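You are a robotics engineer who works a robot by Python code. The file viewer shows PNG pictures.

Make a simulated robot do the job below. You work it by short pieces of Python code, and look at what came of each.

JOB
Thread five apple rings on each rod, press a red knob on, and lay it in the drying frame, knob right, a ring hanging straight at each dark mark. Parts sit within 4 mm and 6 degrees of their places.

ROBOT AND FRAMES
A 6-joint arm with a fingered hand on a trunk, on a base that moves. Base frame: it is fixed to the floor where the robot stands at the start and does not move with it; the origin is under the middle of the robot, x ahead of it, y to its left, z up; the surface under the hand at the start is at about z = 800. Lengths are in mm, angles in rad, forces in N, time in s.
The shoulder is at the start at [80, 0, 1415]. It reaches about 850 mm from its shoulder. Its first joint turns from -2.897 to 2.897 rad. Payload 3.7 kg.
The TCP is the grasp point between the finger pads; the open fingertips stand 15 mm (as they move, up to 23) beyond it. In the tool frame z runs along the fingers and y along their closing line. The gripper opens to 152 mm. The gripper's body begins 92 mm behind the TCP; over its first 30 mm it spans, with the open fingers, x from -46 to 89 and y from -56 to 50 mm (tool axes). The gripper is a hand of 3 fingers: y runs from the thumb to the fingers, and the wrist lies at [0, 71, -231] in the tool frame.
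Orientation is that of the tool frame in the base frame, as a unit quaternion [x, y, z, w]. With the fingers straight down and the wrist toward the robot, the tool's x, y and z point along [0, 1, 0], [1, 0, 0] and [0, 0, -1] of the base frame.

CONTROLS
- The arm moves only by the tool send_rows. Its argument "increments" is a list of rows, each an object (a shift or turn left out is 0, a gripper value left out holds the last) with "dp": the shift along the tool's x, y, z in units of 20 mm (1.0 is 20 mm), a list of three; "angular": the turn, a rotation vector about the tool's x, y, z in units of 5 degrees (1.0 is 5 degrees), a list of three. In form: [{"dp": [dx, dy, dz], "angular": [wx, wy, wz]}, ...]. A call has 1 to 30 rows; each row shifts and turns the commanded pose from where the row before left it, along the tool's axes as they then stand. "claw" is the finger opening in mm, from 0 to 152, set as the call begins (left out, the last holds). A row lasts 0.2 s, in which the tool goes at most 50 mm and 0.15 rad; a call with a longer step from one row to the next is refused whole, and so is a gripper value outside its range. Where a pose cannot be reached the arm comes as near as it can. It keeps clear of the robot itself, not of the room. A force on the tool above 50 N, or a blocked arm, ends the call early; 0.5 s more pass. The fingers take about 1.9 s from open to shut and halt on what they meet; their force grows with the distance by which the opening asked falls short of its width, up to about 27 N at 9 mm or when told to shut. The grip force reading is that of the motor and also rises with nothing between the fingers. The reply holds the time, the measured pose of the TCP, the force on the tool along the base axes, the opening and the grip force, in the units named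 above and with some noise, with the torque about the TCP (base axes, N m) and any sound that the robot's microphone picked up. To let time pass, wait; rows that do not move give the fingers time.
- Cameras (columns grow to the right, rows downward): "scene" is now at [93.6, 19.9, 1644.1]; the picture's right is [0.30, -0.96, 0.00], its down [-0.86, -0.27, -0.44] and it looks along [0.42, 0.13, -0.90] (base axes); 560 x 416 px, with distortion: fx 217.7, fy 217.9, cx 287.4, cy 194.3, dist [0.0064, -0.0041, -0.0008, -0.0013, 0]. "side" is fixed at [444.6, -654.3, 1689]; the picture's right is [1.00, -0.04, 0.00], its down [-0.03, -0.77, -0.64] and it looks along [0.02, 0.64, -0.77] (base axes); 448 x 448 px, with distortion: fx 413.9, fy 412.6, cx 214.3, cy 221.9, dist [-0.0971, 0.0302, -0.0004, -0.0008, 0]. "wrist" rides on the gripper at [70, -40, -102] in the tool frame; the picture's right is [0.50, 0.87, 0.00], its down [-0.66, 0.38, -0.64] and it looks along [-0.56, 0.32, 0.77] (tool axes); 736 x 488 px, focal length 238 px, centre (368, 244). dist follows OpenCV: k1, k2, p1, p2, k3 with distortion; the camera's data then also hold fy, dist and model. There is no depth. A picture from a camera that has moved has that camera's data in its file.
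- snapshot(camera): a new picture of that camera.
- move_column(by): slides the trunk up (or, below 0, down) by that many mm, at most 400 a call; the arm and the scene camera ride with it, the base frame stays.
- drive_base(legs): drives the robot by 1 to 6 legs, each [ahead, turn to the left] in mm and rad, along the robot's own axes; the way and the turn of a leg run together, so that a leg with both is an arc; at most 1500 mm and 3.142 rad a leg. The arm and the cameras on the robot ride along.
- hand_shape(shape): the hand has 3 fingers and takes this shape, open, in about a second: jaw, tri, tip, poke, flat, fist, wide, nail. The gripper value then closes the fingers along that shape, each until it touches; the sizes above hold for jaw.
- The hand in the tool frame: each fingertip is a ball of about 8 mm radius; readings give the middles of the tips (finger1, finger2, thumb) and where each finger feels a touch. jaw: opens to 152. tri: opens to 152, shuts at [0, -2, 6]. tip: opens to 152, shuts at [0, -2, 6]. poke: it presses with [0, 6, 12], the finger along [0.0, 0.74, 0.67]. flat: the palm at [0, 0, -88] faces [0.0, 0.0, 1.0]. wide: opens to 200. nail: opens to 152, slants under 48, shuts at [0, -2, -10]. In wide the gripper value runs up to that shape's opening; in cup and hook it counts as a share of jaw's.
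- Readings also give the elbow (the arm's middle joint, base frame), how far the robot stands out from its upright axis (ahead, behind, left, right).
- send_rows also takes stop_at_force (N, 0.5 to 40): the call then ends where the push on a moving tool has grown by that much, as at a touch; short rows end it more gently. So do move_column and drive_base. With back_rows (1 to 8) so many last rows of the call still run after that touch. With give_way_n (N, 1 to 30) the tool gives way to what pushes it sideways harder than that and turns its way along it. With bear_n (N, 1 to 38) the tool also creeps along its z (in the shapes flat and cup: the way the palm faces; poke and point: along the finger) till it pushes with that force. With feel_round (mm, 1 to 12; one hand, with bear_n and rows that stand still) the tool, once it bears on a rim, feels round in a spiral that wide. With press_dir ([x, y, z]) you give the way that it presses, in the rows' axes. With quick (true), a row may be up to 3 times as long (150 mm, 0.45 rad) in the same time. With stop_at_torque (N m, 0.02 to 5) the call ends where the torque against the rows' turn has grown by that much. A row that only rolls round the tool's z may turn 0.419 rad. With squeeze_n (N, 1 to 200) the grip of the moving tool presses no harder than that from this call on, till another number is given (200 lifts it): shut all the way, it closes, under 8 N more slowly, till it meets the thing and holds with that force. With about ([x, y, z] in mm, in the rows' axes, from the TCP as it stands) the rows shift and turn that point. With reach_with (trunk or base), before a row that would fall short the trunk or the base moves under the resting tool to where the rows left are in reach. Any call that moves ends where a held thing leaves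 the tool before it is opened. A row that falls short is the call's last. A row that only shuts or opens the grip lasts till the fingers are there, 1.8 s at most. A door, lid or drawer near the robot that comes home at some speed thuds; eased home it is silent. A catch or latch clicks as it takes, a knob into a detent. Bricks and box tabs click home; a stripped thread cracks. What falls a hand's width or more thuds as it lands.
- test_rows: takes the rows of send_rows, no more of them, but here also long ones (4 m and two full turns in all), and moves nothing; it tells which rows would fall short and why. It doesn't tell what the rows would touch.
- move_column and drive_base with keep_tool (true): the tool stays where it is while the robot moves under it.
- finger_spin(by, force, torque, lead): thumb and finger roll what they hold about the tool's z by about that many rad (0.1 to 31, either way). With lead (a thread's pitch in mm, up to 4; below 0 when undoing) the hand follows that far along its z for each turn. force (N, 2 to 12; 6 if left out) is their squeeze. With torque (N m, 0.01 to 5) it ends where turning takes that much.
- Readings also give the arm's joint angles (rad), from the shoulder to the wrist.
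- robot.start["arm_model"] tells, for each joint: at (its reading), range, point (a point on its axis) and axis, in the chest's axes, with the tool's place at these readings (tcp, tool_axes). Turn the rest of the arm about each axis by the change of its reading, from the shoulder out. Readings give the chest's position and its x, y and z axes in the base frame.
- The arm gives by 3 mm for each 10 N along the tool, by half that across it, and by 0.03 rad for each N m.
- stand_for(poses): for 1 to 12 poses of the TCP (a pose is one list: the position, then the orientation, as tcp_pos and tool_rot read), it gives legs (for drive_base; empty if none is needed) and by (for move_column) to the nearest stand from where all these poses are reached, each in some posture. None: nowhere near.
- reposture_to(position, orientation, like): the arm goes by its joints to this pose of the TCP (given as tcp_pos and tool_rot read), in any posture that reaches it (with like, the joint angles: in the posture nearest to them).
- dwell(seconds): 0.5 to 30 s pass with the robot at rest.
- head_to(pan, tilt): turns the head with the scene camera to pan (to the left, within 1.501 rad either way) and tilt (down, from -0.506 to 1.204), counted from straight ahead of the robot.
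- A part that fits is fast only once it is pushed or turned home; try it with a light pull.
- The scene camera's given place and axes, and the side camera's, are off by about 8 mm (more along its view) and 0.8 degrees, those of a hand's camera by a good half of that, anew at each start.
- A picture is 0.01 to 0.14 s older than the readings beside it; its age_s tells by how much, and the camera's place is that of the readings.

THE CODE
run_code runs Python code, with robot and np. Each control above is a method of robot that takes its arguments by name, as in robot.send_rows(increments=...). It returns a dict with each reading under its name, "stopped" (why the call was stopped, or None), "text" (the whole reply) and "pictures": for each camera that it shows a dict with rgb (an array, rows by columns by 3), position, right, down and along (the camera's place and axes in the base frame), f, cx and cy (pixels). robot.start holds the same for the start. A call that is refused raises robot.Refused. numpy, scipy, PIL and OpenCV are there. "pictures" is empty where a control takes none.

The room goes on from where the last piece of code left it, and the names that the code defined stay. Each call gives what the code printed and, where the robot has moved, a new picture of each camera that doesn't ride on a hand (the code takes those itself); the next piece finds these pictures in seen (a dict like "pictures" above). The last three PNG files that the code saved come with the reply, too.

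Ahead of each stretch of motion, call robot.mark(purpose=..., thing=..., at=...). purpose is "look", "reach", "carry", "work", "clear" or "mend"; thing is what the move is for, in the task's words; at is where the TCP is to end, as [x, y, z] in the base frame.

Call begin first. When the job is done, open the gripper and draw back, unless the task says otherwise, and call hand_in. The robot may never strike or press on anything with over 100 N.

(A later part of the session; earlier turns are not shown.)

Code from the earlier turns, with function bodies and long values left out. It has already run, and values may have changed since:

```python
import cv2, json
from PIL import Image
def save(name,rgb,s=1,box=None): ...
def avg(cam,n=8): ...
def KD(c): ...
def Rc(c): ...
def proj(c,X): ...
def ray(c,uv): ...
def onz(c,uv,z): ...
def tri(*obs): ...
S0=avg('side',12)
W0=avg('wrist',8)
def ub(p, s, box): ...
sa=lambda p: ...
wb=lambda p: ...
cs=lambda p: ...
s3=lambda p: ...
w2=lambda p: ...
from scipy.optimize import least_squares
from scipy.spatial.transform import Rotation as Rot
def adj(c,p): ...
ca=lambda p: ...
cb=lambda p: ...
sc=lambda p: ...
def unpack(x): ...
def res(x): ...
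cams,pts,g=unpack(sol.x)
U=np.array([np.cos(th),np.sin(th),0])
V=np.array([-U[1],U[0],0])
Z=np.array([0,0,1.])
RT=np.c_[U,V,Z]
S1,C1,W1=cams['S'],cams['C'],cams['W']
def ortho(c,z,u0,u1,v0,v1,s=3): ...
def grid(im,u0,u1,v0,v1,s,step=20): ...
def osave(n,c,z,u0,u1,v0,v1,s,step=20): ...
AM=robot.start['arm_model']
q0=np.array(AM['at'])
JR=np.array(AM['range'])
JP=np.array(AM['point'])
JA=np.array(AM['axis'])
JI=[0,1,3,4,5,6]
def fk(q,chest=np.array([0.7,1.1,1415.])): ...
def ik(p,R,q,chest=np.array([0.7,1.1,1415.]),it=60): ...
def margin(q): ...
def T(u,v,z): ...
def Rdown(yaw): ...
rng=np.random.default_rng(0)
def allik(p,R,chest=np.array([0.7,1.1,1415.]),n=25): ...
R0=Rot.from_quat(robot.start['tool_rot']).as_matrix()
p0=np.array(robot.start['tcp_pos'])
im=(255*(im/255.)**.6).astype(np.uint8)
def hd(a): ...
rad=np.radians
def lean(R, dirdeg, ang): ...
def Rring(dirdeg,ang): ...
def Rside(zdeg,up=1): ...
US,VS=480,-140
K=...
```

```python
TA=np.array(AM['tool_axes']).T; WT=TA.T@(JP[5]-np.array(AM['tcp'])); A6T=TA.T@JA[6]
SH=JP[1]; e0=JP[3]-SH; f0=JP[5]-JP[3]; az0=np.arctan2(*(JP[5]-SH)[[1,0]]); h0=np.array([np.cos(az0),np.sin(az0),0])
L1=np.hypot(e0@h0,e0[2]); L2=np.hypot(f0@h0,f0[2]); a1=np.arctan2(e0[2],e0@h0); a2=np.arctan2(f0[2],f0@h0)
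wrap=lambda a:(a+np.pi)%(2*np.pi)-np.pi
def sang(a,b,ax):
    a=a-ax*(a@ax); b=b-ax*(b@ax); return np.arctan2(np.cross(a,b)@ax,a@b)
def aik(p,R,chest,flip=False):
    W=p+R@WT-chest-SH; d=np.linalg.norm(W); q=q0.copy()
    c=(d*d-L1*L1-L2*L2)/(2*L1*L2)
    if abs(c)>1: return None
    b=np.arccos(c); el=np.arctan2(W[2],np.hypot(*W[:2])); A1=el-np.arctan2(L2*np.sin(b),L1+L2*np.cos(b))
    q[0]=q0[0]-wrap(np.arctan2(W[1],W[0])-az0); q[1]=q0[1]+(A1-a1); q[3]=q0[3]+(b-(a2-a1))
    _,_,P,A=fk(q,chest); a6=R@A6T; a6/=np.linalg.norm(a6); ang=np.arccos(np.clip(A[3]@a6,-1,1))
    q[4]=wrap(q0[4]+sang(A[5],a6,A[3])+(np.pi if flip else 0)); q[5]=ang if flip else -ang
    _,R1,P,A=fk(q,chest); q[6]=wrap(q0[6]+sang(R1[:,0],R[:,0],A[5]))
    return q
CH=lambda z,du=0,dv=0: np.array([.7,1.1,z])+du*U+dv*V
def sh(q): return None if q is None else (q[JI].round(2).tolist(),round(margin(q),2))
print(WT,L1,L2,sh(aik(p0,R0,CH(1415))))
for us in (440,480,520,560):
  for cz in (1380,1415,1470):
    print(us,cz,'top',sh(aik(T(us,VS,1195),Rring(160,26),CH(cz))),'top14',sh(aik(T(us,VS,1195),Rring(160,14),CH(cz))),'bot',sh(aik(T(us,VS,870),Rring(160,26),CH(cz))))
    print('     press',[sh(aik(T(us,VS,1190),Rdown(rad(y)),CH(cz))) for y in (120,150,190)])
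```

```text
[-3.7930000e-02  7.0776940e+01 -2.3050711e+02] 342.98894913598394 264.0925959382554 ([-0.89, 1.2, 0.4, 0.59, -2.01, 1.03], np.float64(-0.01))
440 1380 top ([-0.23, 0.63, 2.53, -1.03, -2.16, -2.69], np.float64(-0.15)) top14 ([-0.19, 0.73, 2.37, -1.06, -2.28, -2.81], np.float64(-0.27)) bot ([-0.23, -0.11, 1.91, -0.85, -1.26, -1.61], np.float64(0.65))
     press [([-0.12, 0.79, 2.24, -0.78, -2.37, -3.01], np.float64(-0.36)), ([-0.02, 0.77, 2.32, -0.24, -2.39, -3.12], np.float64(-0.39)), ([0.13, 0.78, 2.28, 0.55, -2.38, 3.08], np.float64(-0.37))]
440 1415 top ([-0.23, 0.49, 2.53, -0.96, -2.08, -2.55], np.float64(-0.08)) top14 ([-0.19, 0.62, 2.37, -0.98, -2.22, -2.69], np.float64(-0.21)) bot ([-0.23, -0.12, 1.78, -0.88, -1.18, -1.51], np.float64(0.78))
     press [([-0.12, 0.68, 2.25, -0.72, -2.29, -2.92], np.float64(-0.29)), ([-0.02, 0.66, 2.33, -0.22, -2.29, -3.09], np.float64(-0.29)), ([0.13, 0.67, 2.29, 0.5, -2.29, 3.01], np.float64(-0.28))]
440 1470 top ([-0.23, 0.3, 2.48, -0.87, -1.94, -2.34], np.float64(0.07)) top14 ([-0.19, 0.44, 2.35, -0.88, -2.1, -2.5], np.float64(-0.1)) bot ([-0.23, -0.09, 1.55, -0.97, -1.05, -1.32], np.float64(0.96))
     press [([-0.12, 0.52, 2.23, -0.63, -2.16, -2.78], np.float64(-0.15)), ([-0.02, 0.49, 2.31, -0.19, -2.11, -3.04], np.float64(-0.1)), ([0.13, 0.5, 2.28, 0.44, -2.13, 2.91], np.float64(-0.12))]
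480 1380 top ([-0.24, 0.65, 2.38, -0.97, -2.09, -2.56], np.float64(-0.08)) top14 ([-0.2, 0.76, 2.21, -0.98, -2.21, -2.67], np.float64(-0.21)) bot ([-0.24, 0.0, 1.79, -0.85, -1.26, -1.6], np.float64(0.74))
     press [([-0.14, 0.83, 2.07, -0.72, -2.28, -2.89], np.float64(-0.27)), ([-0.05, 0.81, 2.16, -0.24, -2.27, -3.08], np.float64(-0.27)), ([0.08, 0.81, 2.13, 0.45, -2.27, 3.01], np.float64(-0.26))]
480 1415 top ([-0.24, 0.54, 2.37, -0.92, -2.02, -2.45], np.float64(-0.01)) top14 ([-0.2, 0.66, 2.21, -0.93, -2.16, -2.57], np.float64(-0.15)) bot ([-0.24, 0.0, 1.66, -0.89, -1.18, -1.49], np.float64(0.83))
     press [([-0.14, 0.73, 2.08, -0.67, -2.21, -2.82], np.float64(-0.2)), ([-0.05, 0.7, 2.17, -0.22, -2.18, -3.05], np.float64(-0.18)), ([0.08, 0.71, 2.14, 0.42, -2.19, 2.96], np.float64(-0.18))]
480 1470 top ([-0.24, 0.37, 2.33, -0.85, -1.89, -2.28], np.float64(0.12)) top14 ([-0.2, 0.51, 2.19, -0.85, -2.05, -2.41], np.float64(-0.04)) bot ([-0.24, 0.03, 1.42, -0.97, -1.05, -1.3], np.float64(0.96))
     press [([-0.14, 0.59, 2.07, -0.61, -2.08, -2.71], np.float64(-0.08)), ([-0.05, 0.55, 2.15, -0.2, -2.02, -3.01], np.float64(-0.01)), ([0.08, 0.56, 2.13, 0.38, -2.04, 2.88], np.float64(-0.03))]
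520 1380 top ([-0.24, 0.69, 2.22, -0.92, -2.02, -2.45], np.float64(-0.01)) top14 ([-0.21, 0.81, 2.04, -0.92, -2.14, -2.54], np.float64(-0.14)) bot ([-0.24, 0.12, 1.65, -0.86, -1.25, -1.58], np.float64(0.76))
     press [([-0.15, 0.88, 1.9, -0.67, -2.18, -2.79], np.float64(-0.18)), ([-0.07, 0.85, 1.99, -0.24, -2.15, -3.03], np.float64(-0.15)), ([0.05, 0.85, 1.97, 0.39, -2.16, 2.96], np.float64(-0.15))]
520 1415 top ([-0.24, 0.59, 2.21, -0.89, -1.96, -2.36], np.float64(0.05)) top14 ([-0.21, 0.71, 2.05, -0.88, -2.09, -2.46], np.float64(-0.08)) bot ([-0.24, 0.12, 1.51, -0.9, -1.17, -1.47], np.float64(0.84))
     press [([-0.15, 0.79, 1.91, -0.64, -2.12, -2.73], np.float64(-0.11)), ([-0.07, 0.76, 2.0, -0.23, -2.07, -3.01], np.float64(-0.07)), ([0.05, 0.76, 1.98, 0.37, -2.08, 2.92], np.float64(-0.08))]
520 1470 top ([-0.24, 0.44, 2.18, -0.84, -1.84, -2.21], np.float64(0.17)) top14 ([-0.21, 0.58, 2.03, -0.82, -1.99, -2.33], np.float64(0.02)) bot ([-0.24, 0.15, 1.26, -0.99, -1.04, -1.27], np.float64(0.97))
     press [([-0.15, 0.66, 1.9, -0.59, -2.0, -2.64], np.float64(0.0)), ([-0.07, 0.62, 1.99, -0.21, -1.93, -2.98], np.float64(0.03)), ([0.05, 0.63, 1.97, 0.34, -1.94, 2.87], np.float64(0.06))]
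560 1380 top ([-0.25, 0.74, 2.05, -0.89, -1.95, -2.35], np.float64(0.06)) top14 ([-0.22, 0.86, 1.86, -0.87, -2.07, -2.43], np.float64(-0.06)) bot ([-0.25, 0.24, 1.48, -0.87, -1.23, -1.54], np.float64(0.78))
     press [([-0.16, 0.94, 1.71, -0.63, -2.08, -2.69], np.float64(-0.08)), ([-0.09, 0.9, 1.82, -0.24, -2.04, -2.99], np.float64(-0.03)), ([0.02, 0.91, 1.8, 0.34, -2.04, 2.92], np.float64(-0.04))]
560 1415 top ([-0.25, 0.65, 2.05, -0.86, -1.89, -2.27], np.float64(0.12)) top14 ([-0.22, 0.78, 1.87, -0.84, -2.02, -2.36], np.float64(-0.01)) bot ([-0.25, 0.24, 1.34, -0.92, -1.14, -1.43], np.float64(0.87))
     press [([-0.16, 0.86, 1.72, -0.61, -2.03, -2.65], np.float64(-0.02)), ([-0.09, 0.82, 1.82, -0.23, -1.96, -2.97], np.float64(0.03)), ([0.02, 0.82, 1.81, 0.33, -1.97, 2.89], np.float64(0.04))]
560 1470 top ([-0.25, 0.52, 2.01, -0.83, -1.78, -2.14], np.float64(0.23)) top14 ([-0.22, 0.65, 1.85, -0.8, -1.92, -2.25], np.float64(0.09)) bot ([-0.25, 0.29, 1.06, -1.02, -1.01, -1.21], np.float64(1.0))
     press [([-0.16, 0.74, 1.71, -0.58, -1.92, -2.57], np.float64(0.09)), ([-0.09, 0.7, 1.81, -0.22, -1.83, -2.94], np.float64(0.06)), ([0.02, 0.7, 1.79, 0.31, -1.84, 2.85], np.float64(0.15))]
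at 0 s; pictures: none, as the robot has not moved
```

```python
RING=lambda i,j:np.array([438.6+(i-1)*86.75,116.7-(j-2)*86.75])
def mg(p,R,ch):
    q=aik(p,R,ch)
    if q is None: return -1
    return min(margin(q),(q[3]-0.3))
for du,dv in [(0,0),(40,-12),(70,-20),(0,60),(50,50)]:
  for cz in (1300,1340,1380,1420):
    ch=CH(cz,du,dv)
    m=np.array([[mg(T(*RING(i,j),834),Rring(210,14),ch) for j in range(5)] for i in range(3)])
    tp=[round(max(mg(T(us,-145,1192),Rring(d,26),ch) for d in(170,180,190,200)),2) for us in (520,560,600)]
    print(du,dv,cz,'pick',m[:,[0,1,2,4]].round(2).tolist(),'top',tp)
  print('   kB',[round(mg(T(781,-37,826),lean(Rdown(rad(150)),180,l),CH(cz,du,dv)),2) for l in(0,10) for cz in(1100,1180)],'rod3',[round(mg(T(711,170,845),Rdown(np.pi),CH(cz,du,dv)),2) for cz in(1150,1200,1250)],
   'lay3',[round(mg(T(566,-345,943),Rdown(np.pi),CH(cz,du,dv)),2) for cz in(1250,1350)],'spr3',[round(mg(T(566,-510,960),lean(Rdown(rad(90)),90,30),CH(cz,du,dv)),2) for cz in(1250,1350)])
```

```text
0 0 1300 pick [[0.27, 0.32, 0.33, 0.2], [0.45, 0.48, 0.54, 0.34], [0.63, 0.64, 0.69, 0.38]] top [np.float64(-0.15), np.float64(-0.05), np.float64(0.08)]
0 0 1340 pick [[0.37, 0.43, 0.46, 0.32], [0.55, 0.59, 0.66, 0.37], [0.74, 0.75, 0.81, 0.41]] top [np.float64(-0.08), np.float64(0.04), np.float64(0.16)]
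0 0 1380 pick [[0.47, 0.54, 0.6, 0.35], [0.65, 0.7, 0.8, 0.41], [0.63, 0.87, 0.93, 0.45]] top [np.float64(0.03), np.float64(0.14), np.float64(0.25)]
0 0 1420 pick [[0.57, 0.64, 0.75, 0.39], [0.77, 0.81, 0.94, 0.45], [0.32, 0.78, 1.01, 0.5]] top [np.float64(0.16), np.float64(0.26), np.float64(0.36)]
   kB [-1, -1, np.float64(0.05), -1] rod3 [np.float64(0.22), -1, -1] lay3 [np.float64(0.4), np.float64(0.52)] spr3 [np.float64(0.37), -1]
40 -12 1300 pick [[0.19, 0.23, 0.28, 0.12], [0.36, 0.4, 0.46, 0.31], [0.54, 0.56, 0.62, 0.4]] top [np.float64(-0.25), np.float64(-0.15), np.float64(-0.06)]
40 -12 1340 pick [[0.28, 0.33, 0.41, 0.26], [0.46, 0.51, 0.58, 0.41], [0.65, 0.67, 0.74, 0.44]] top [np.float64(-0.18), np.float64(-0.09), np.float64(0.02)]
40 -12 1380 pick [[0.38, 0.43, 0.55, 0.41], [0.57, 0.62, 0.72, 0.46], [0.76, 0.78, 0.86, 0.48]] top [np.float64(-0.09), np.float64(0.02), np.float64(0.13)]
40 -12 1420 pick [[0.48, 0.53, 0.69, 0.47], [0.68, 0.72, 0.86, 0.51], [0.53, 0.9, 0.98, 0.53]] top [np.float64(0.05), np.float64(0.15), np.float64(0.25)]
   kB [np.float64(0.12), -1, np.float64(0.45), np.float64(0.53)] rod3 [np.float64(0.21), np.float64(0.24), np.float64(0.29)] lay3 [np.float64(0.33), np.float64(0.49)] spr3 [np.float64(0.79), np.float64(0.49)]
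70 -20 1300 pick [[0.12, 0.15, 0.26, 0.07], [0.3, 0.34, 0.4, 0.23], [0.48, 0.5, 0.57, 0.42]] top [np.float64(-0.32), np.float64(-0.23), np.float64(-0.13)]
70 -20 1340 pick [[0.22, 0.25, 0.38, 0.22], [0.4, 0.44, 0.53, 0.37], [0.58, 0.61, 0.69, 0.46]] top [np.float64(-0.25), np.float64(-0.16), np.float64(-0.07)]
70 -20 1380 pick [[0.31, 0.35, 0.48, 0.37], [0.5, 0.55, 0.67, 0.5], [0.69, 0.72, 0.81, 0.5]] top [np.float64(-0.16), np.float64(-0.07), np.float64(0.04)]
70 -20 1420 pick [[0.42, 0.45, 0.59, 0.53], [0.61, 0.65, 0.79, 0.56], [0.64, 0.83, 0.93, 0.56]] top [np.float64(-0.03), np.float64(0.07), np.float64(0.17)]
   kB [np.float64(0.4), np.float64(0.46), np.float64(0.41), np.float64(0.49)] rod3 [np.float64(0.21), np.float64(0.24), np.float64(0.29)] lay3 [np.float64(0.24), np.float64(0.48)] spr3 [np.float64(0.72), np.float64(0.76)]
0 60 1300 pick [[0.3, 0.38, 0.24, -0.01], [0.46, 0.54, 0.46, 0.13], [0.63, 0.67, 0.68, 0.21]] top [np.float64(-0.09), np.float64(0.03), np.float64(0.15)]
0 60 1340 pick [[0.4, 0.51, 0.38, -0.04], [0.57, 0.66, 0.58, 0.13], [0.74, 0.79, 0.75, 0.22]] top [np.float64(-0.0), np.float64(0.11), np.float64(0.22)]
0 60 1380 pick [[0.51, 0.64, 0.52, -0.07], [0.68, 0.78, 0.72, 0.13], [0.86, 0.91, 0.83, 0.23]] top [np.float64(0.1), np.float64(0.21), np.float64(0.31)]
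0 60 1420 pick [[0.61, 0.75, 0.68, -0.1], [0.79, 0.89, 0.88, 0.13], [0.68, 0.95, 0.92, 0.25]] top [np.float64(0.22), np.float64(0.3), np.float64(0.39)]
   kB [-1, -1, np.float64(-0.04), -1] rod3 [np.float64(0.09), np.float64(0.12), np.float64(0.15)] lay3 [np.float64(0.54), np.float64(0.36)] spr3 [-1, -1]
50 50 1300 pick [[0.18, 0.29, 0.16, -0.12], [0.36, 0.45, 0.34, 0.1], [0.53, 0.58, 0.58, 0.2]] top [np.float64(-0.26), np.float64(-0.14), np.float64(-0.02)]
50 50 1340 pick [[0.28, 0.4, 0.3, -0.11], [0.47, 0.57, 0.47, 0.1], [0.64, 0.7, 0.71, 0.21]] top [np.float64(-0.16), np.float64(-0.05), np.float64(0.07)]
50 50 1380 pick [[0.38, 0.5, 0.45, -0.07], [0.57, 0.68, 0.61, 0.09], [0.75, 0.82, 0.84, 0.22]] top [np.float64(-0.04), np.float64(0.06), np.float64(0.17)]
50 50 1420 pick [[0.49, 0.61, 0.61, -0.01], [0.68, 0.79, 0.76, 0.08], [0.86, 0.94, 0.98, 0.23]] top [np.float64(0.1), np.float64(0.19), np.float64(0.28)]
   kB [np.float64(0.34), np.float64(0.08), np.float64(0.33), np.float64(0.4)] rod3 [np.float64(0.09), np.float64(0.11), np.float64(0.14)] lay3 [np.float64(0.4), np.float64(0.63)] spr3 [np.float64(0.52), -1]
at 0 s; pictures: none, as the robot has not moved
```

```python
from scipy.spatial.transform import Slerp
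ST=dict(robot.start); LOG=[]
def cur(): return np.array(ST['tcp_pos'],float),Rot.from_quat(ST['tool_rot']).as_matrix()
def chest(): return np.array(ST['chest position'],float)
def tv(p): return (np.array(p)@RT).round(1)
def upd(r,show=True):
    global ST
    ST={**ST,**{k:v for k,v in r.items() if k!='pictures'}}; LOG.append(ST)
    if show: print('t',ST['clock'],'stop:',r.get('stopped'),'tcp',tv(ST['tcp_pos']),'F',ST['ft_force'],'gap',ST['finger_gap'],'gf',ST['grasp_force'],'q',np.round(ST['joint angles'],2)[JI],'cz',ST['chest position'][2])
    known=('clock','tcp_pos','tool_rot','ft_force','wrist_torque','finger_gap','grasp_force','shape','fingertips','joint angles','elbow','trunk travel','robot x','stands out','chest','head pan')
    for l in r['text'].split('\n'):
        if not l.startswith(known): print('   >',l)
    return r
def path(wps,v=35,w=.12,start=None,ease=True,smooth=0):
    # wps: list of (p,R); returns poses, one per row, eased and with rounded corners
    P=[start or cur()]+list(wps); D=[]
    for (a,Ra),(b,Rb) in zip(P[:-1],P[1:]):
        n=max(np.linalg.norm(b-a)/v,Rot.from_matrix(Rb@Ra.T).magnitude()/w,1e-3); m=max(int(n*20),1)
        rv=Rot.from_matrix(Rb@Ra.T).as_rotvec()
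        D+=[(a+(b-a)*k/m,Rot.from_rotvec(rv*k/m).as_matrix()@Ra,n/m) for k in range(1,m+1)]
    pos=np.array([P[0][0]]+[d[0] for d in D]); Rs=Rot.from_matrix([P[0][1]]+[d[1] for d in D]); s=np.r_[0,np.cumsum([d[2] for d in D])]
    S=s[-1]; n=int(np.ceil(S+(1.0 if ease and S>1.2 else 0)))
    wt=np.ones(n)
    if ease and n>=3: wt[0]=wt[-1]=.5
    t=np.clip(np.cumsum(wt)/wt.sum()*S,0,S); sl=Slerp(s,Rs); out=[]
    for k,tt in enumerate(t):
        h=min(smooth,tt,S-tt); ts=np.clip(tt+np.linspace(-h,h,9),0,S)
        out.append((np.array([np.interp(ts,s,pos[:,i]).mean() for i in range(3)]),sl(ts).mean().as_matrix()))
    return out
def rows(poses,start=None):
    p,R=start or cur(); out=[]
    for b,Rb in poses:
        out.append({'dp':(R.T@(b-p)/20).tolist(),'angular':(Rot.from_matrix(R.T@Rb).as_rotvec()/rad(5)).tolist()}); p,R=b,Rb
    return out
def check(poses,ch=None,q=None,verbose=False):
    ch=chest() if ch is None else ch; q=np.array(ST['joint angles']) if q is None else q; worst=9; jump=0
    for p,R in poses:
        c=[x for x in (aik(p,R,ch),aik(p,R,ch,True)) if x is not None]
        if not c: print('out of reach',tv(p)); return None
        qn=min(c,key=lambda x:np.abs(wrap(x-q)).sum()); qn=q+wrap(qn-q); jump=max(jump,np.abs(qn-q).max()); q=qn; worst=min(worst,margin(q))
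        if verbose: print(tv(p),q[JI].round(2))
    print('rows',len(poses),'margin',round(worst,2),'jump',round(jump,2),'end',q[JI].round(2)); return q
def send(poses,show=True,**kw):
    rw=rows(poses)
    for i in range(0,len(rw),30):
        r=upd(robot.send_rows(increments=rw[i:i+30],**kw),show)
        if r.get('stopped'): break
    return r
def hold(n=1,show=True,**kw): return upd(robot.send_rows(increments=[{}]*n,**kw),show)
def mark(pu,th,p): robot.mark(purpose=pu,thing=th,at=[float(x) for x in np.round(p,0)])
pa=path([(T(550,260,1050),Rdown(rad(80)))],w=.14); q=check(pa)
pb=path([(T(615,170,1035),Rdown(rad(180)))],w=.14,start=pa[-1]); q=check(pb,q=q)
print(robot.test_rows(increments=rows(pa+pb))['text'])
for zd in(-110,-100,-90,-75):
    print(zd,[sh(aik(T(540,-145,950),Rside(zd),CH(cz))) for cz in(1250,1300,1350,1415)])
```

```text
out of reach [ 501.5  330.4 1065.7]
out of reach [ 552.5  256.5 1049.4]
would fall short: row 2, 3, 4, 5, 7, 9, 10, 11, 12, 13, 14, 15, 16, 17, 18, 19, 20, 21, 22, 23, 24, 25, 26, 27 (row 2: the arm is stretched; short by 7.0 mm and 0.122 rad; another posture of the arm reaches the last pose; with reach_with the robot looks for a place from which the rows are in reach)
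fingertips at the last pose, as now bent (base frame): [[522.0, 255.0, 1028.0], [480.0, 395.0, 1028.0], [622.0, 360.0, 1028.0]]
-110 [([-0.53, 0.63, 0.91, -1.57, -1.47, -3.1], np.float64(-0.1)), ([-0.53, 0.73, 0.51, -1.61, -1.47, -2.81], np.float64(0.2)), None, None]
-100 [([-0.55, 0.46, 1.2, -1.55, -1.31, 3.05], np.float64(-0.04)), ([-0.55, 0.49, 0.96, -1.6, -1.31, -3.02], np.float64(-0.02)), ([-0.55, 0.61, 0.53, -1.68, -1.33, -2.7], np.float64(0.3)), None]
-90 [([-0.56, 0.33, 1.42, -1.49, -1.15, 2.95], np.float64(0.06)), ([-0.56, 0.33, 1.22, -1.58, -1.14, -3.12], np.float64(-0.12)), ([-0.56, 0.38, 0.94, -1.68, -1.15, -2.88], np.float64(0.13)), None]
-75 [([-0.53, 0.14, 1.69, -1.35, -0.88, 2.8], np.float64(0.2)), ([-0.53, 0.13, 1.51, -1.51, -0.85, 3.05], np.float64(-0.05)), ([-0.53, 0.16, 1.28, -1.69, -0.86, -2.97], np.float64(0.03)), ([-0.53, 0.27, 0.86, -1.93, -0.93, -2.57], np.float64(0.43))]
at 0 s; pictures: scene, side
```

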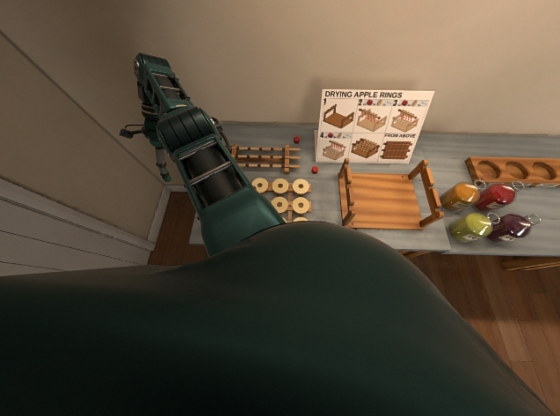

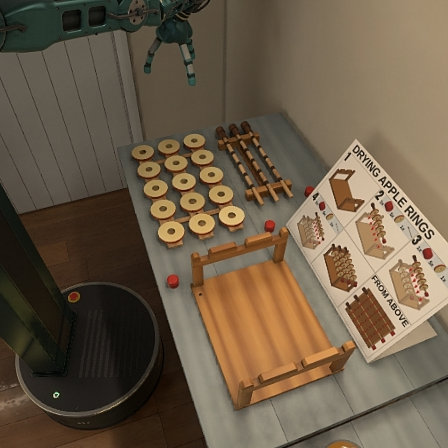

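```python
def jway(p,R,qa=None,ch=None,n=10,pa=None):
    ch=chest() if ch is None else ch; pa=pa or cur()
    qa=np.array(ST['joint angles']) if qa is None else qa; qb=aik(p,R,ch)
    fa=fk(qa,ch); fb=fk(qb,ch); ea=pa[0]-fa[0]; eb=p-fb[0]; ra=Rot.from_matrix(pa[1]@fa[1].T).as_rotvec(); rb=Rot.from_matrix(R@fb[1].T).as_rotvec()
    out=[]
    for s in np.linspace(0,1,n+1)[1:]:
        f=fk(qa+(qb-qa)*s,ch); out.append((f[0]+ea*(1-s)+eb*s,Rot.from_rotvec(ra*(1-s)+rb*s).as_matrix()@f[1]))
    return out
pa=path(jway(T(500,230,1060),Rdown(rad(85))),w=.14); q=check(pa)
pb=path(jway(T(612,175,1035),Rdown(rad(180)),q,pa=pa[-1]),w=.14,start=pa[-1]); q=check(pb,q=q)
t=robot.test_rows(increments=rows(pa+pb))['text']; print(t)
VIEWS=[]
def look(n=3,keep=True):
    L=[robot.snapshot(camera='wrist') for i in range(n)]
    c=dict(L[-1]['pictures']['wrist']); c['rgb']=np.mean([l['pictures']['wrist']['rgb'].astype(np.float32) for l in L],0).round().astype(np.uint8)
    for k in('position','right','down','along'): c[k]=np.mean([l['pictures']['wrist'][k] for l in L],0)
    c['p'],c['R']=cur(); c['tips']=np.array(ST['fingertips'])
    if keep: VIEWS.append(c)
    return c
W0['p'],W0['R'],W0['tips']=p0,R0,np.array(robot.start['fingertips']); VIEWS.append(W0)
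print(robot.snapshot(camera='wrist').keys())
if 'would fall short' not in t:
    mark('reach','front rod',T(620,170,845))
    send(pa,claw=72); c=look(); save('a.png',c['rgb'],2)
    send(path(jway(T(612,175,1035),Rdown(rad(180))),w=.14),claw=34); c=look(); save('b.png',c['rgb'],2)
    print(ST['fingertips'],VIEWS[1]['tips'])
```

```text
rows 15 margin -0.33 jump 0.2 end [-0.93  0.86  1.11 -0.73 -2.34 -1.26]
rows 14 margin -0.3 jump 0.13 end [-0.69  0.73  1.29 -0.26 -1.37 -2.77]
would fall short: row 4, 6, 7, 8, 10, 12, 13, 14, 15, 17, 18, 19, 20, 21, 22, 23, 24, 25, 26, 27, 28 (row 4: joint 5 at its end (1 is at the shoulder); short by 8.0 mm and 0.14 rad; another posture of the arm reaches the last pose; with reach_with the robot looks for a place from which the rows are in reach)
fingertips at the last pose, as now bent (base frame): [[517.0, 259.0, 1029.0], [476.0, 399.0, 1028.0], [617.0, 365.0, 1028.0]]
dict_keys(['stopped', 'text', 'taken', 'pictures'])
at 0 s; pictures: scene, side
```

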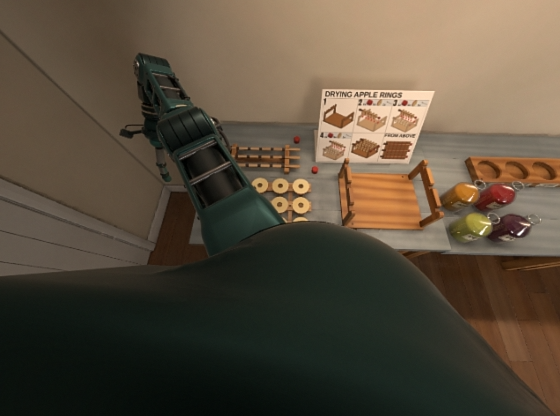

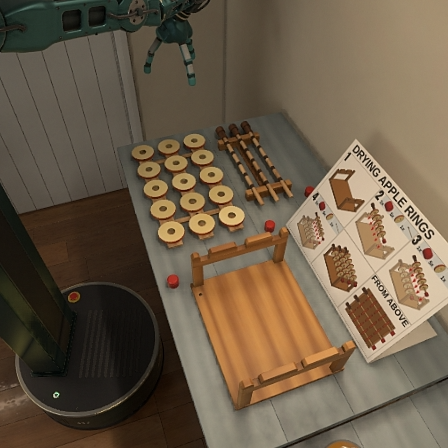

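```python
goal=(T(612,175,1010),Rdown(rad(180)))
J=jway(*goal,n=20); pa=path(J,w=.14); q=check(pa); print([tv(p).tolist() for p,R in J[1::4]])
t=robot.test_rows(increments=rows(pa))['text']; print(t)
if 'would fall short' not in t:
    mark('reach','front rod',T(620,170,845))
    send(path(J[:10],w=.14),claw=72); c=look(); save('a.png',c['rgb'],2)
    send(path(jway(*goal),w=.14),claw=34); c=look(); save('b.png',c['rgb'],2)
    print(ST['fingertips'],VIEWS[1]['tips'])
```

```text
rows 29 margin 0.01 jump 0.14 end [-0.69  0.7   1.24 -0.26 -1.3  -2.75]
[[540.0, 355.1, 1056.6], [588.8, 385.1, 1061.8], [593.1, 381.4, 1064.2], [582.8, 331.3, 1040.5], [594.4, 234.8, 1011.5]]
every row is in reach
fingertips at the last pose, as now bent (base frame): [[517.0, 259.0, 1004.0], [476.0, 399.0, 1004.0], [617.0, 365.0, 1004.0]]
t 3.4 stop: None tcp [ 591.8  382.3 1063.3] F [0.3, 0.5, -0.7] gap 71.1 gf 0.0 q [-0.79  0.96  0.81  0.16 -1.65 -0.86] cz 1415.0
   > joints allow a turn about the tool's z of: [0.349, -2.094]
t 6.8 stop: None tcp [ 611.5  172.9 1008.8] F [-0.5, 0.3, -0.3] gap 34.5 gf 0.1 q [-0.69  0.7   1.24 -0.26 -1.29 -2.76] cz 1415.0
   > joints allow a turn about the tool's z of: [1.222, -0.175]
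[[21.8, 12.7, 6.0], [-22.2, 12.9, 5.3], [0.3, -25.5, 6.3]] [[ 37.7  22.7   6.4]
 [-38.2  21.5   5.8]
 [ -0.1 -43.7   6. ]]
at 7 s; pictures: scene, side, a.png, b.png
```

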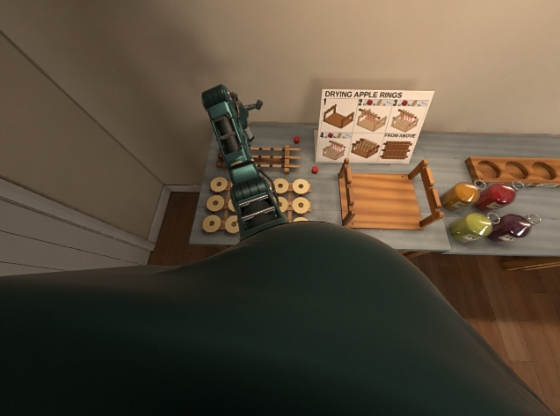

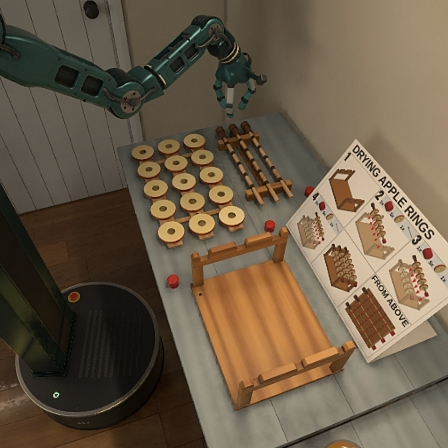

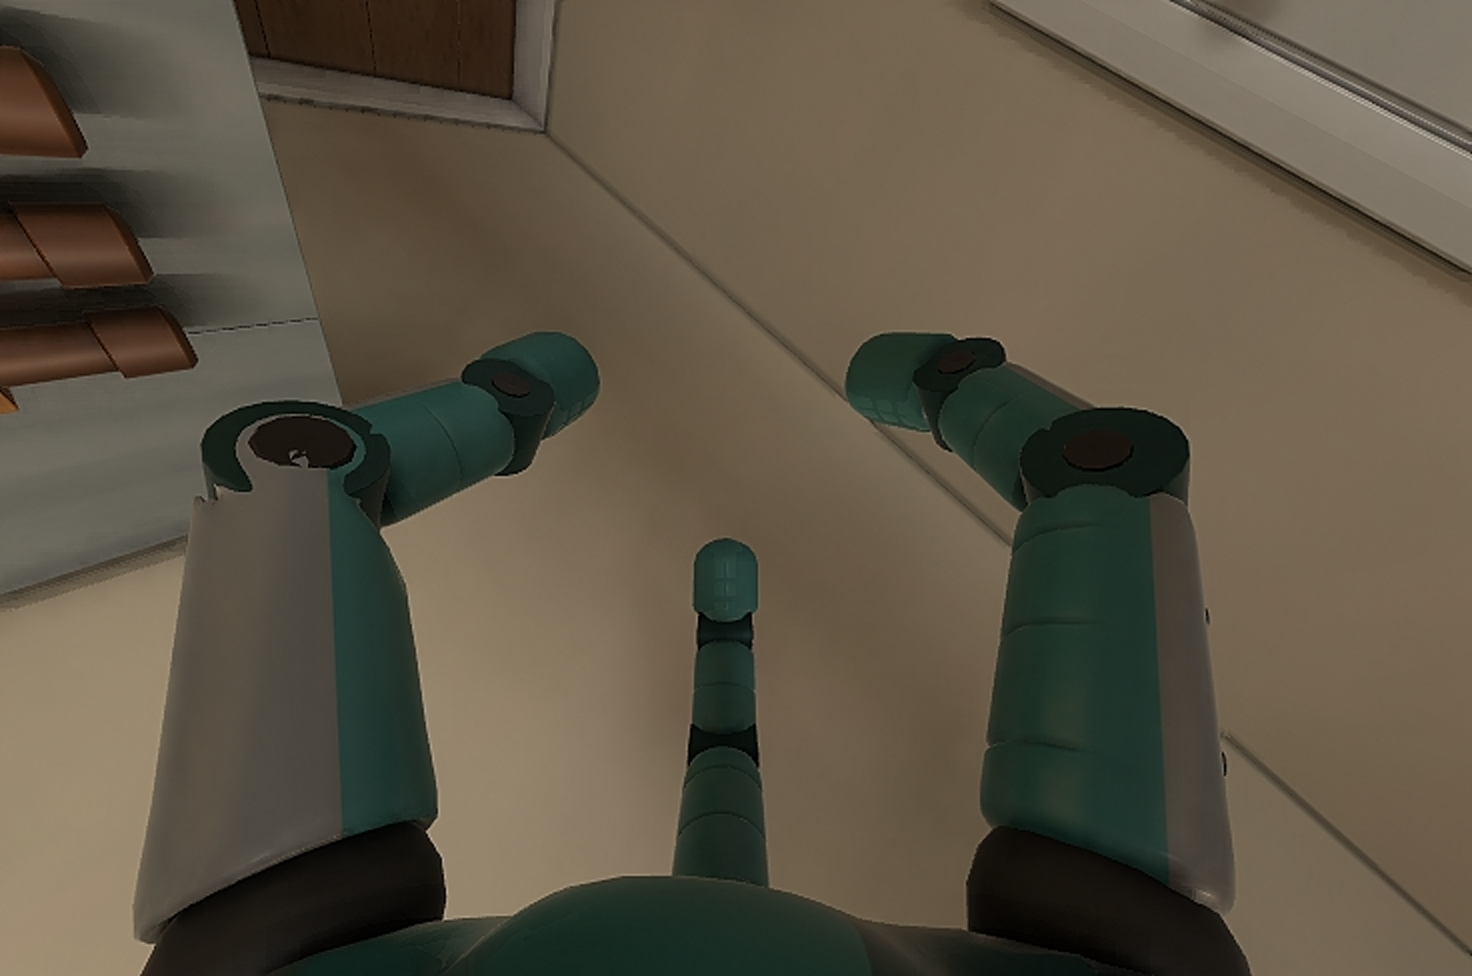

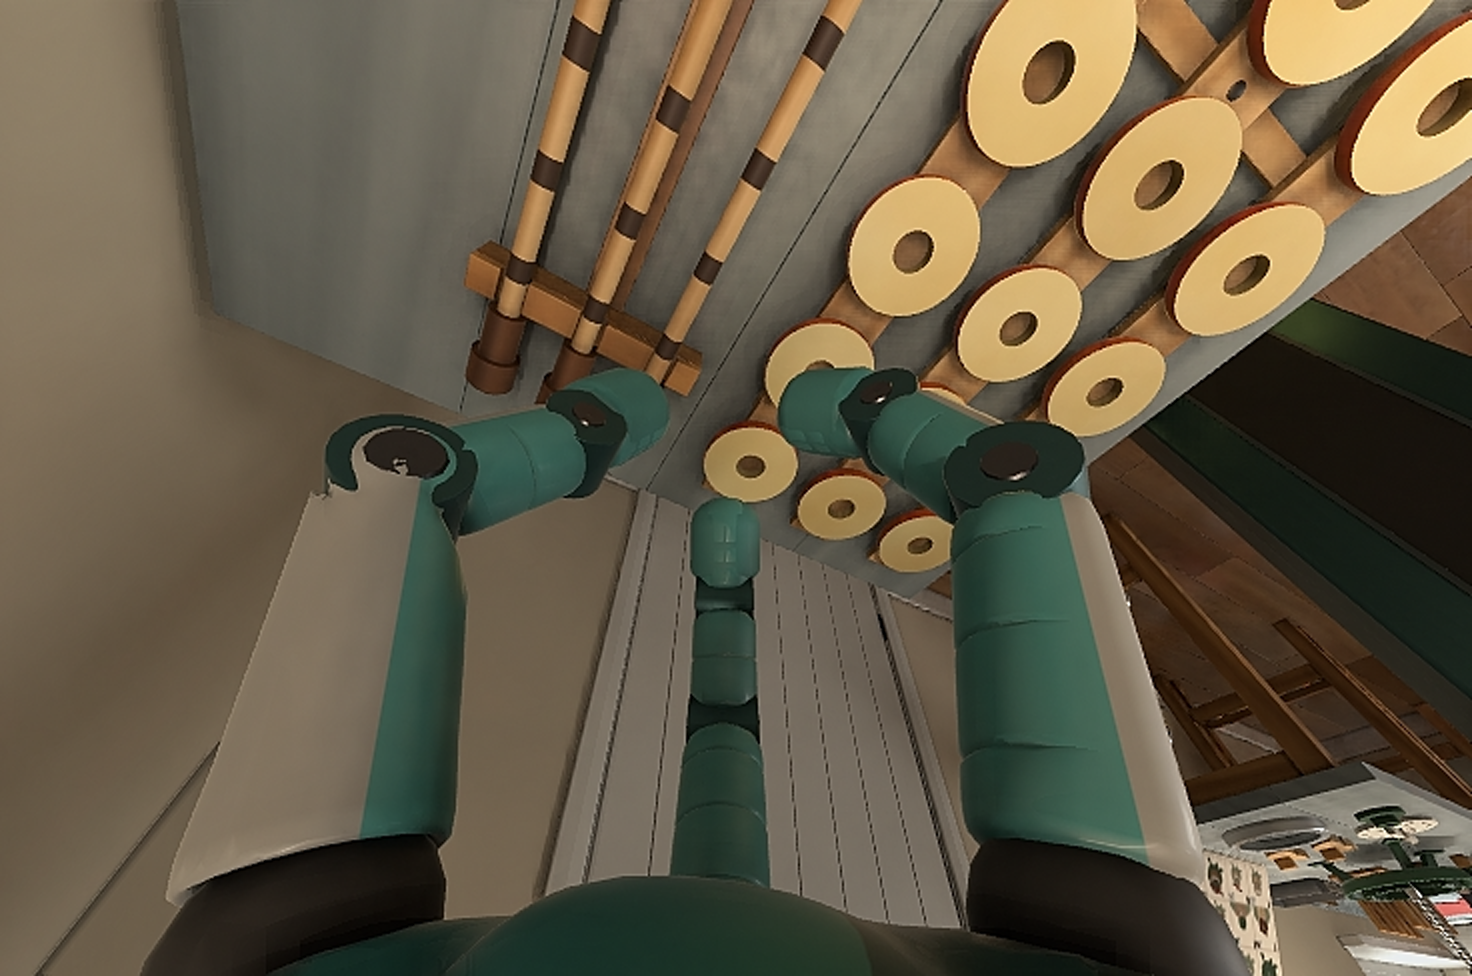

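```python
upd(robot.move_column(by=-115)); c=look(); save('a.png',c['rgb'],2)
for c in VIEWS:
    print((c['R'].T@(c['position']-c['p'])).round(2),np.round(Rc(c)@c['R'],4).tolist())
```

```text
t 8.7 stop: None tcp [611.4 173.7 894.2] F [1.2, 1.2, 0.4] gap 34.5 gf 0.1 q [-0.69  0.7   1.24 -0.26 -1.3  -2.75] cz 1299.7
[  68.84  -40.74 -101.45] [[0.5005, 0.8657, 0.0015], [-0.6605, 0.3831, -0.6457], [-0.5596, 0.3222, 0.7636]]
[  68.35  -40.09 -101.79] [[0.5003, 0.8658, -0.0011], [-0.6624, 0.382, -0.6444], [-0.5575, 0.3232, 0.7647]]
[  69.43  -41.59 -102.52] [[0.5002, 0.8659, -0.0009], [-0.6633, 0.3824, -0.6433], [-0.5567, 0.3224, 0.7656]]
[  68.5   -41.42 -102.2 ] [[0.4993, 0.8664, 0.0017], [-0.6622, 0.3829, -0.6441], [-0.5587, 0.3205, 0.765]]
at 9 s; pictures: scene, side, a.png
```

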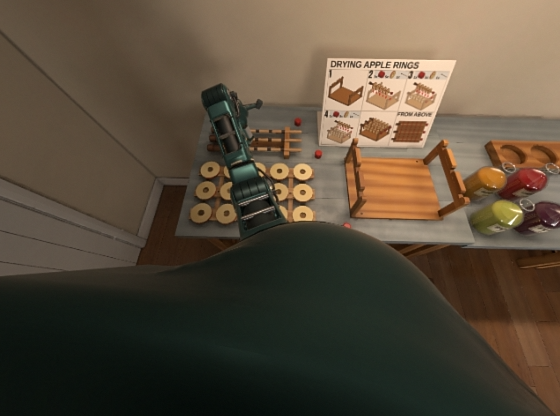

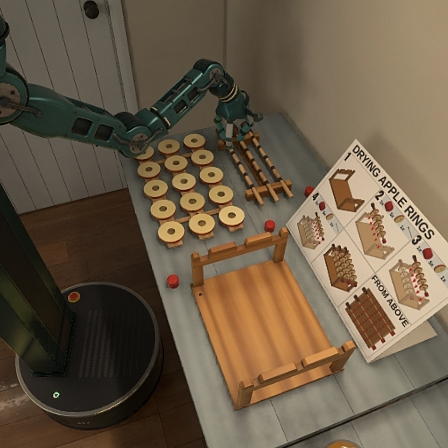

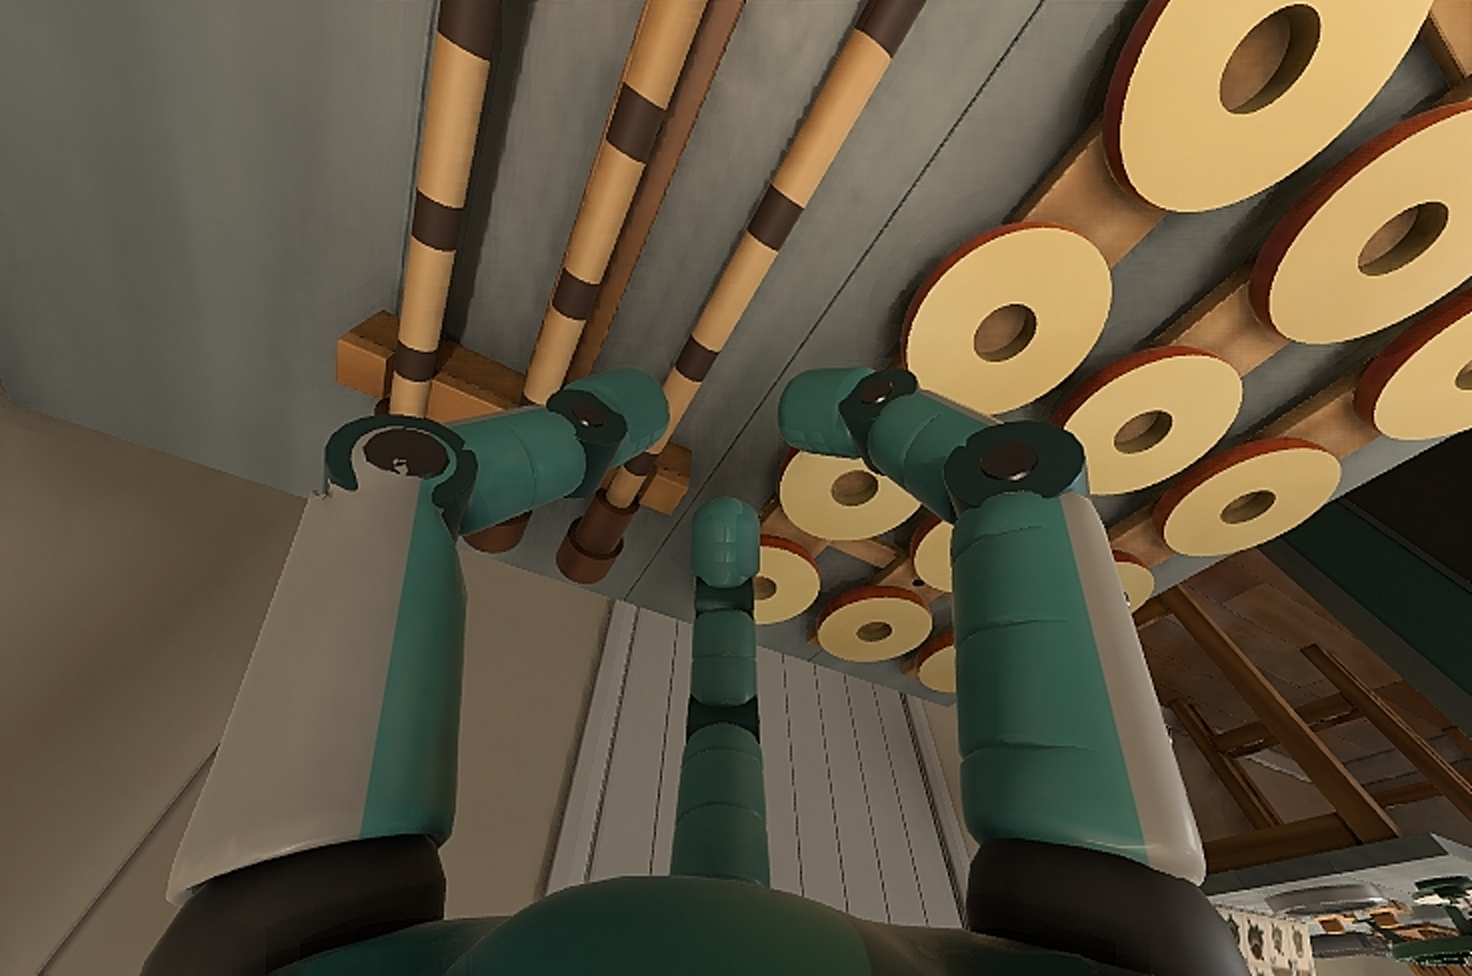

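```python
L=[robot.snapshot(camera='wrist')['pictures']['wrist'] for i in range(4)]
print([l['position'].tolist() for l in L],[l['along'].tolist() for l in L])
from scipy.ndimage import map_coordinates
def samp(c,uv):
    im=c['rgb'].astype(np.float32); return np.stack([map_coordinates(im[...,k],[uv[...,1],uv[...,0]],order=1,mode='constant',cval=-1) for k in range(3)],-1)
def iscream(x): return (x[...,0]>120)&(x[...,1]>.74*x[...,0])&(x[...,1]<.98*x[...,0])&(x[...,2]<.76*x[...,0])
def isfinger(x): return (x[...,1]>1.12*x[...,0])|(x[...,0]<0)
def basis(n):
    n=n/np.linalg.norm(n); a=np.cross(n,[.3,.5,.81]); a/=np.linalg.norm(a); return a,np.cross(n,a)
def ringedges(c,C,n,ro=35.7,ri=11,win=5,N=60):
    a,b=basis(np.array(n,float)); out=[]
    for r,sg in((ro,1),(ri,-1)):
        for t in np.linspace(0,2*np.pi,N if sg>0 else N//2,endpoint=False):
            e=np.cos(t)*a+np.sin(t)*b; s=np.linspace(-win-2,win,81); X=C+(r+sg*s)[:,None]*e
            if ((X-c['position'])@c['along']).min()<20: continue
            uv=proj(c,X); x=samp(c,uv)
            if not iscream(x[:4]).all(): continue
            gch=x[:,1]; step=np.linalg.norm(uv[-1]-uv[0])/80; k=max(1,int(round(1/step)))
            if k>20: continue
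            d=gch[:-2*k]-gch[2*k:]; i=np.argmax(d>max(20,.6*d.max()))
            while i+1<len(d) and d[i+1]>=d[i]: i+=1
            if d[i]<20: continue
            lo=max(0,i-k); hi=min(len(d),i+k+1); wv=np.clip(d[lo:hi]-.5*d[i],0,None); ii=(np.arange(lo,hi)*wv).sum()/wv.sum()+k
            j=min(80,int(ii+2.5*k))
            if isfinger(x[j]) or isfinger(x[min(80,int(ii+1.5*k))]): continue
            out.append((*[np.interp(ii,np.arange(81),uv[:,m]) for m in(0,1)],sg))
    return np.array(out).reshape(-1,3)
def ringres(c,E,C,n,ro,ri):
    n=n/np.linalg.norm(n); d=ray(c,E[:,:2]); t=((C-c['position'])@n)/(d@n); X=c['position']+d*t[:,None]
    r=np.linalg.norm(X-C,axis=1); Xp=C+(X-C)*(np.where(E[:,2]>0,ro,ri)/r)[:,None]
    tg=np.cross(n,X-C); tg/=np.linalg.norm(tg,axis=1,keepdims=True); u0=proj(c,Xp); u1=proj(c,Xp+.1*tg)-u0; u1/=np.linalg.norm(u1,axis=1,keepdims=True); dd=E[:,:2]-u0
    return dd[:,0]*u1[:,1]-dd[:,1]*u1[:,0]
def wcal(c,x): # mount error in the camera's own axes
    d=dict(c); R=Rc(c); d['position']=c['position']+R.T@x[:3]; Rn=(R.T@Rot.from_rotvec(x[3:6]).as_matrix()).T
    d['right'],d['down'],d['along']=Rn; d['cx']=c['cx']-.5; d['cy']=c['cy']-.5; return d
def gridp(g,i,j):
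    u=np.array([np.cos(g[3]),np.sin(g[3]),0]); v=np.array([-u[1],u[0],0]); return g[:3]+(i-1)*g[4]*u-(j-2)*g[4]*v
x=np.r_[np.zeros(6),g,35.7,11,np.zeros(18)]; vs=[VIEWS[0],VIEWS[2],VIEWS[3]]
for it,win in enumerate((8,5,3)):
    cc=lambda x,k:adj(wcal(vs[k],x[:6]),x[13+6*k:19+6*k])
    EE=[(k,i,j,ringedges(cc(x,k),gridp(x[6:11],i,j),Z,x[11],x[12],win)) for k in range(3) for i in range(3) for j in range(5)]
    EE=[e for e in EE if len(e[3])>12]
    def f(x):
        cs_=[cc(x,k) for k in range(3)]
        r=[ringres(cs_[k],E,gridp(x[6:11],i,j),Z,x[11],x[12])/.5 for k,i,j,E in EE]
        return np.concatenate(r+[x[:3]/3,x[3:6]/.005,(x[13:].reshape(3,6)/[.2,.2,.2,.0005,.0005,.0005]).ravel()])
    s=least_squares(f,x,loss='soft_l1',x_scale='jac'); x=s.x; print(len(EE),np.median(np.abs(s.fun))*.5,x[:13].round(4),tv(x[6:9]))
print(x[13:].reshape(3,6).round(4)); print(np.sqrt(np.diag(np.linalg.inv(s.jac.T@s.jac)))[:13].round(4))
CAL=x[:6].copy(); G=x[6:11].copy(); XR=x.copy()
```

```text
[[596.0, 286.2, 996.4], [596.0, 286.2, 996.4], [596.0, 286.2, 996.4], [596.0, 286.2, 996.4]] [[-0.4653, 0.4453, -0.765], [-0.4653, 0.4453, -0.765], [-0.4653, 0.4453, -0.765], [-0.4653, 0.4453, -0.765]]
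38 0.1036798423209826 [3.775700e+00 1.729400e+00 1.304900e+00 0.000000e+00 2.500000e-03
 3.000000e-04 3.900990e+02 2.360923e+02 8.252192e+02 2.858000e-01
 8.655990e+01 3.522280e+01 1.094800e+01] [441.1 115.6 825.2]
39 0.09071721849453529 [ 3.843500e+00  1.555300e+00  1.176800e+00 -7.000000e-04  2.400000e-03
  2.000000e-04  3.900276e+02  2.360941e+02  8.251399e+02  2.855000e-01
  8.661320e+01  3.525500e+01  1.092420e+01] [441.  115.6 825.1]
34 0.08438131539578941 [ 3.933100e+00  1.410600e+00  1.069700e+00 -1.100000e-03  2.300000e-03
  1.000000e-04  3.900158e+02  2.359618e+02  8.251094e+02  2.856000e-01
  8.663880e+01  3.525430e+01  1.095370e+01] [441.  115.5 825.1]
[[ 6.600e-03  6.000e-04  4.480e-02  1.000e-04 -1.000e-04 -5.000e-04]
 [-4.704e-01  4.912e-01 -5.350e-02  0.000e+00  3.000e-04  1.000e-04]
 [ 3.850e-01 -5.018e-01  7.900e-03  1.000e-04 -4.000e-04  3.000e-04]]
[9.6760e-01 2.2046e+00 2.5904e+00 6.0000e-04 3.4000e-03 4.0000e-03
 8.7110e-01 5.7890e-01 3.4083e+00 5.2000e-03 1.7870e-01 7.3700e-02
 3.0300e-02]
at 9 s; pictures: none, as the robot has not moved
```

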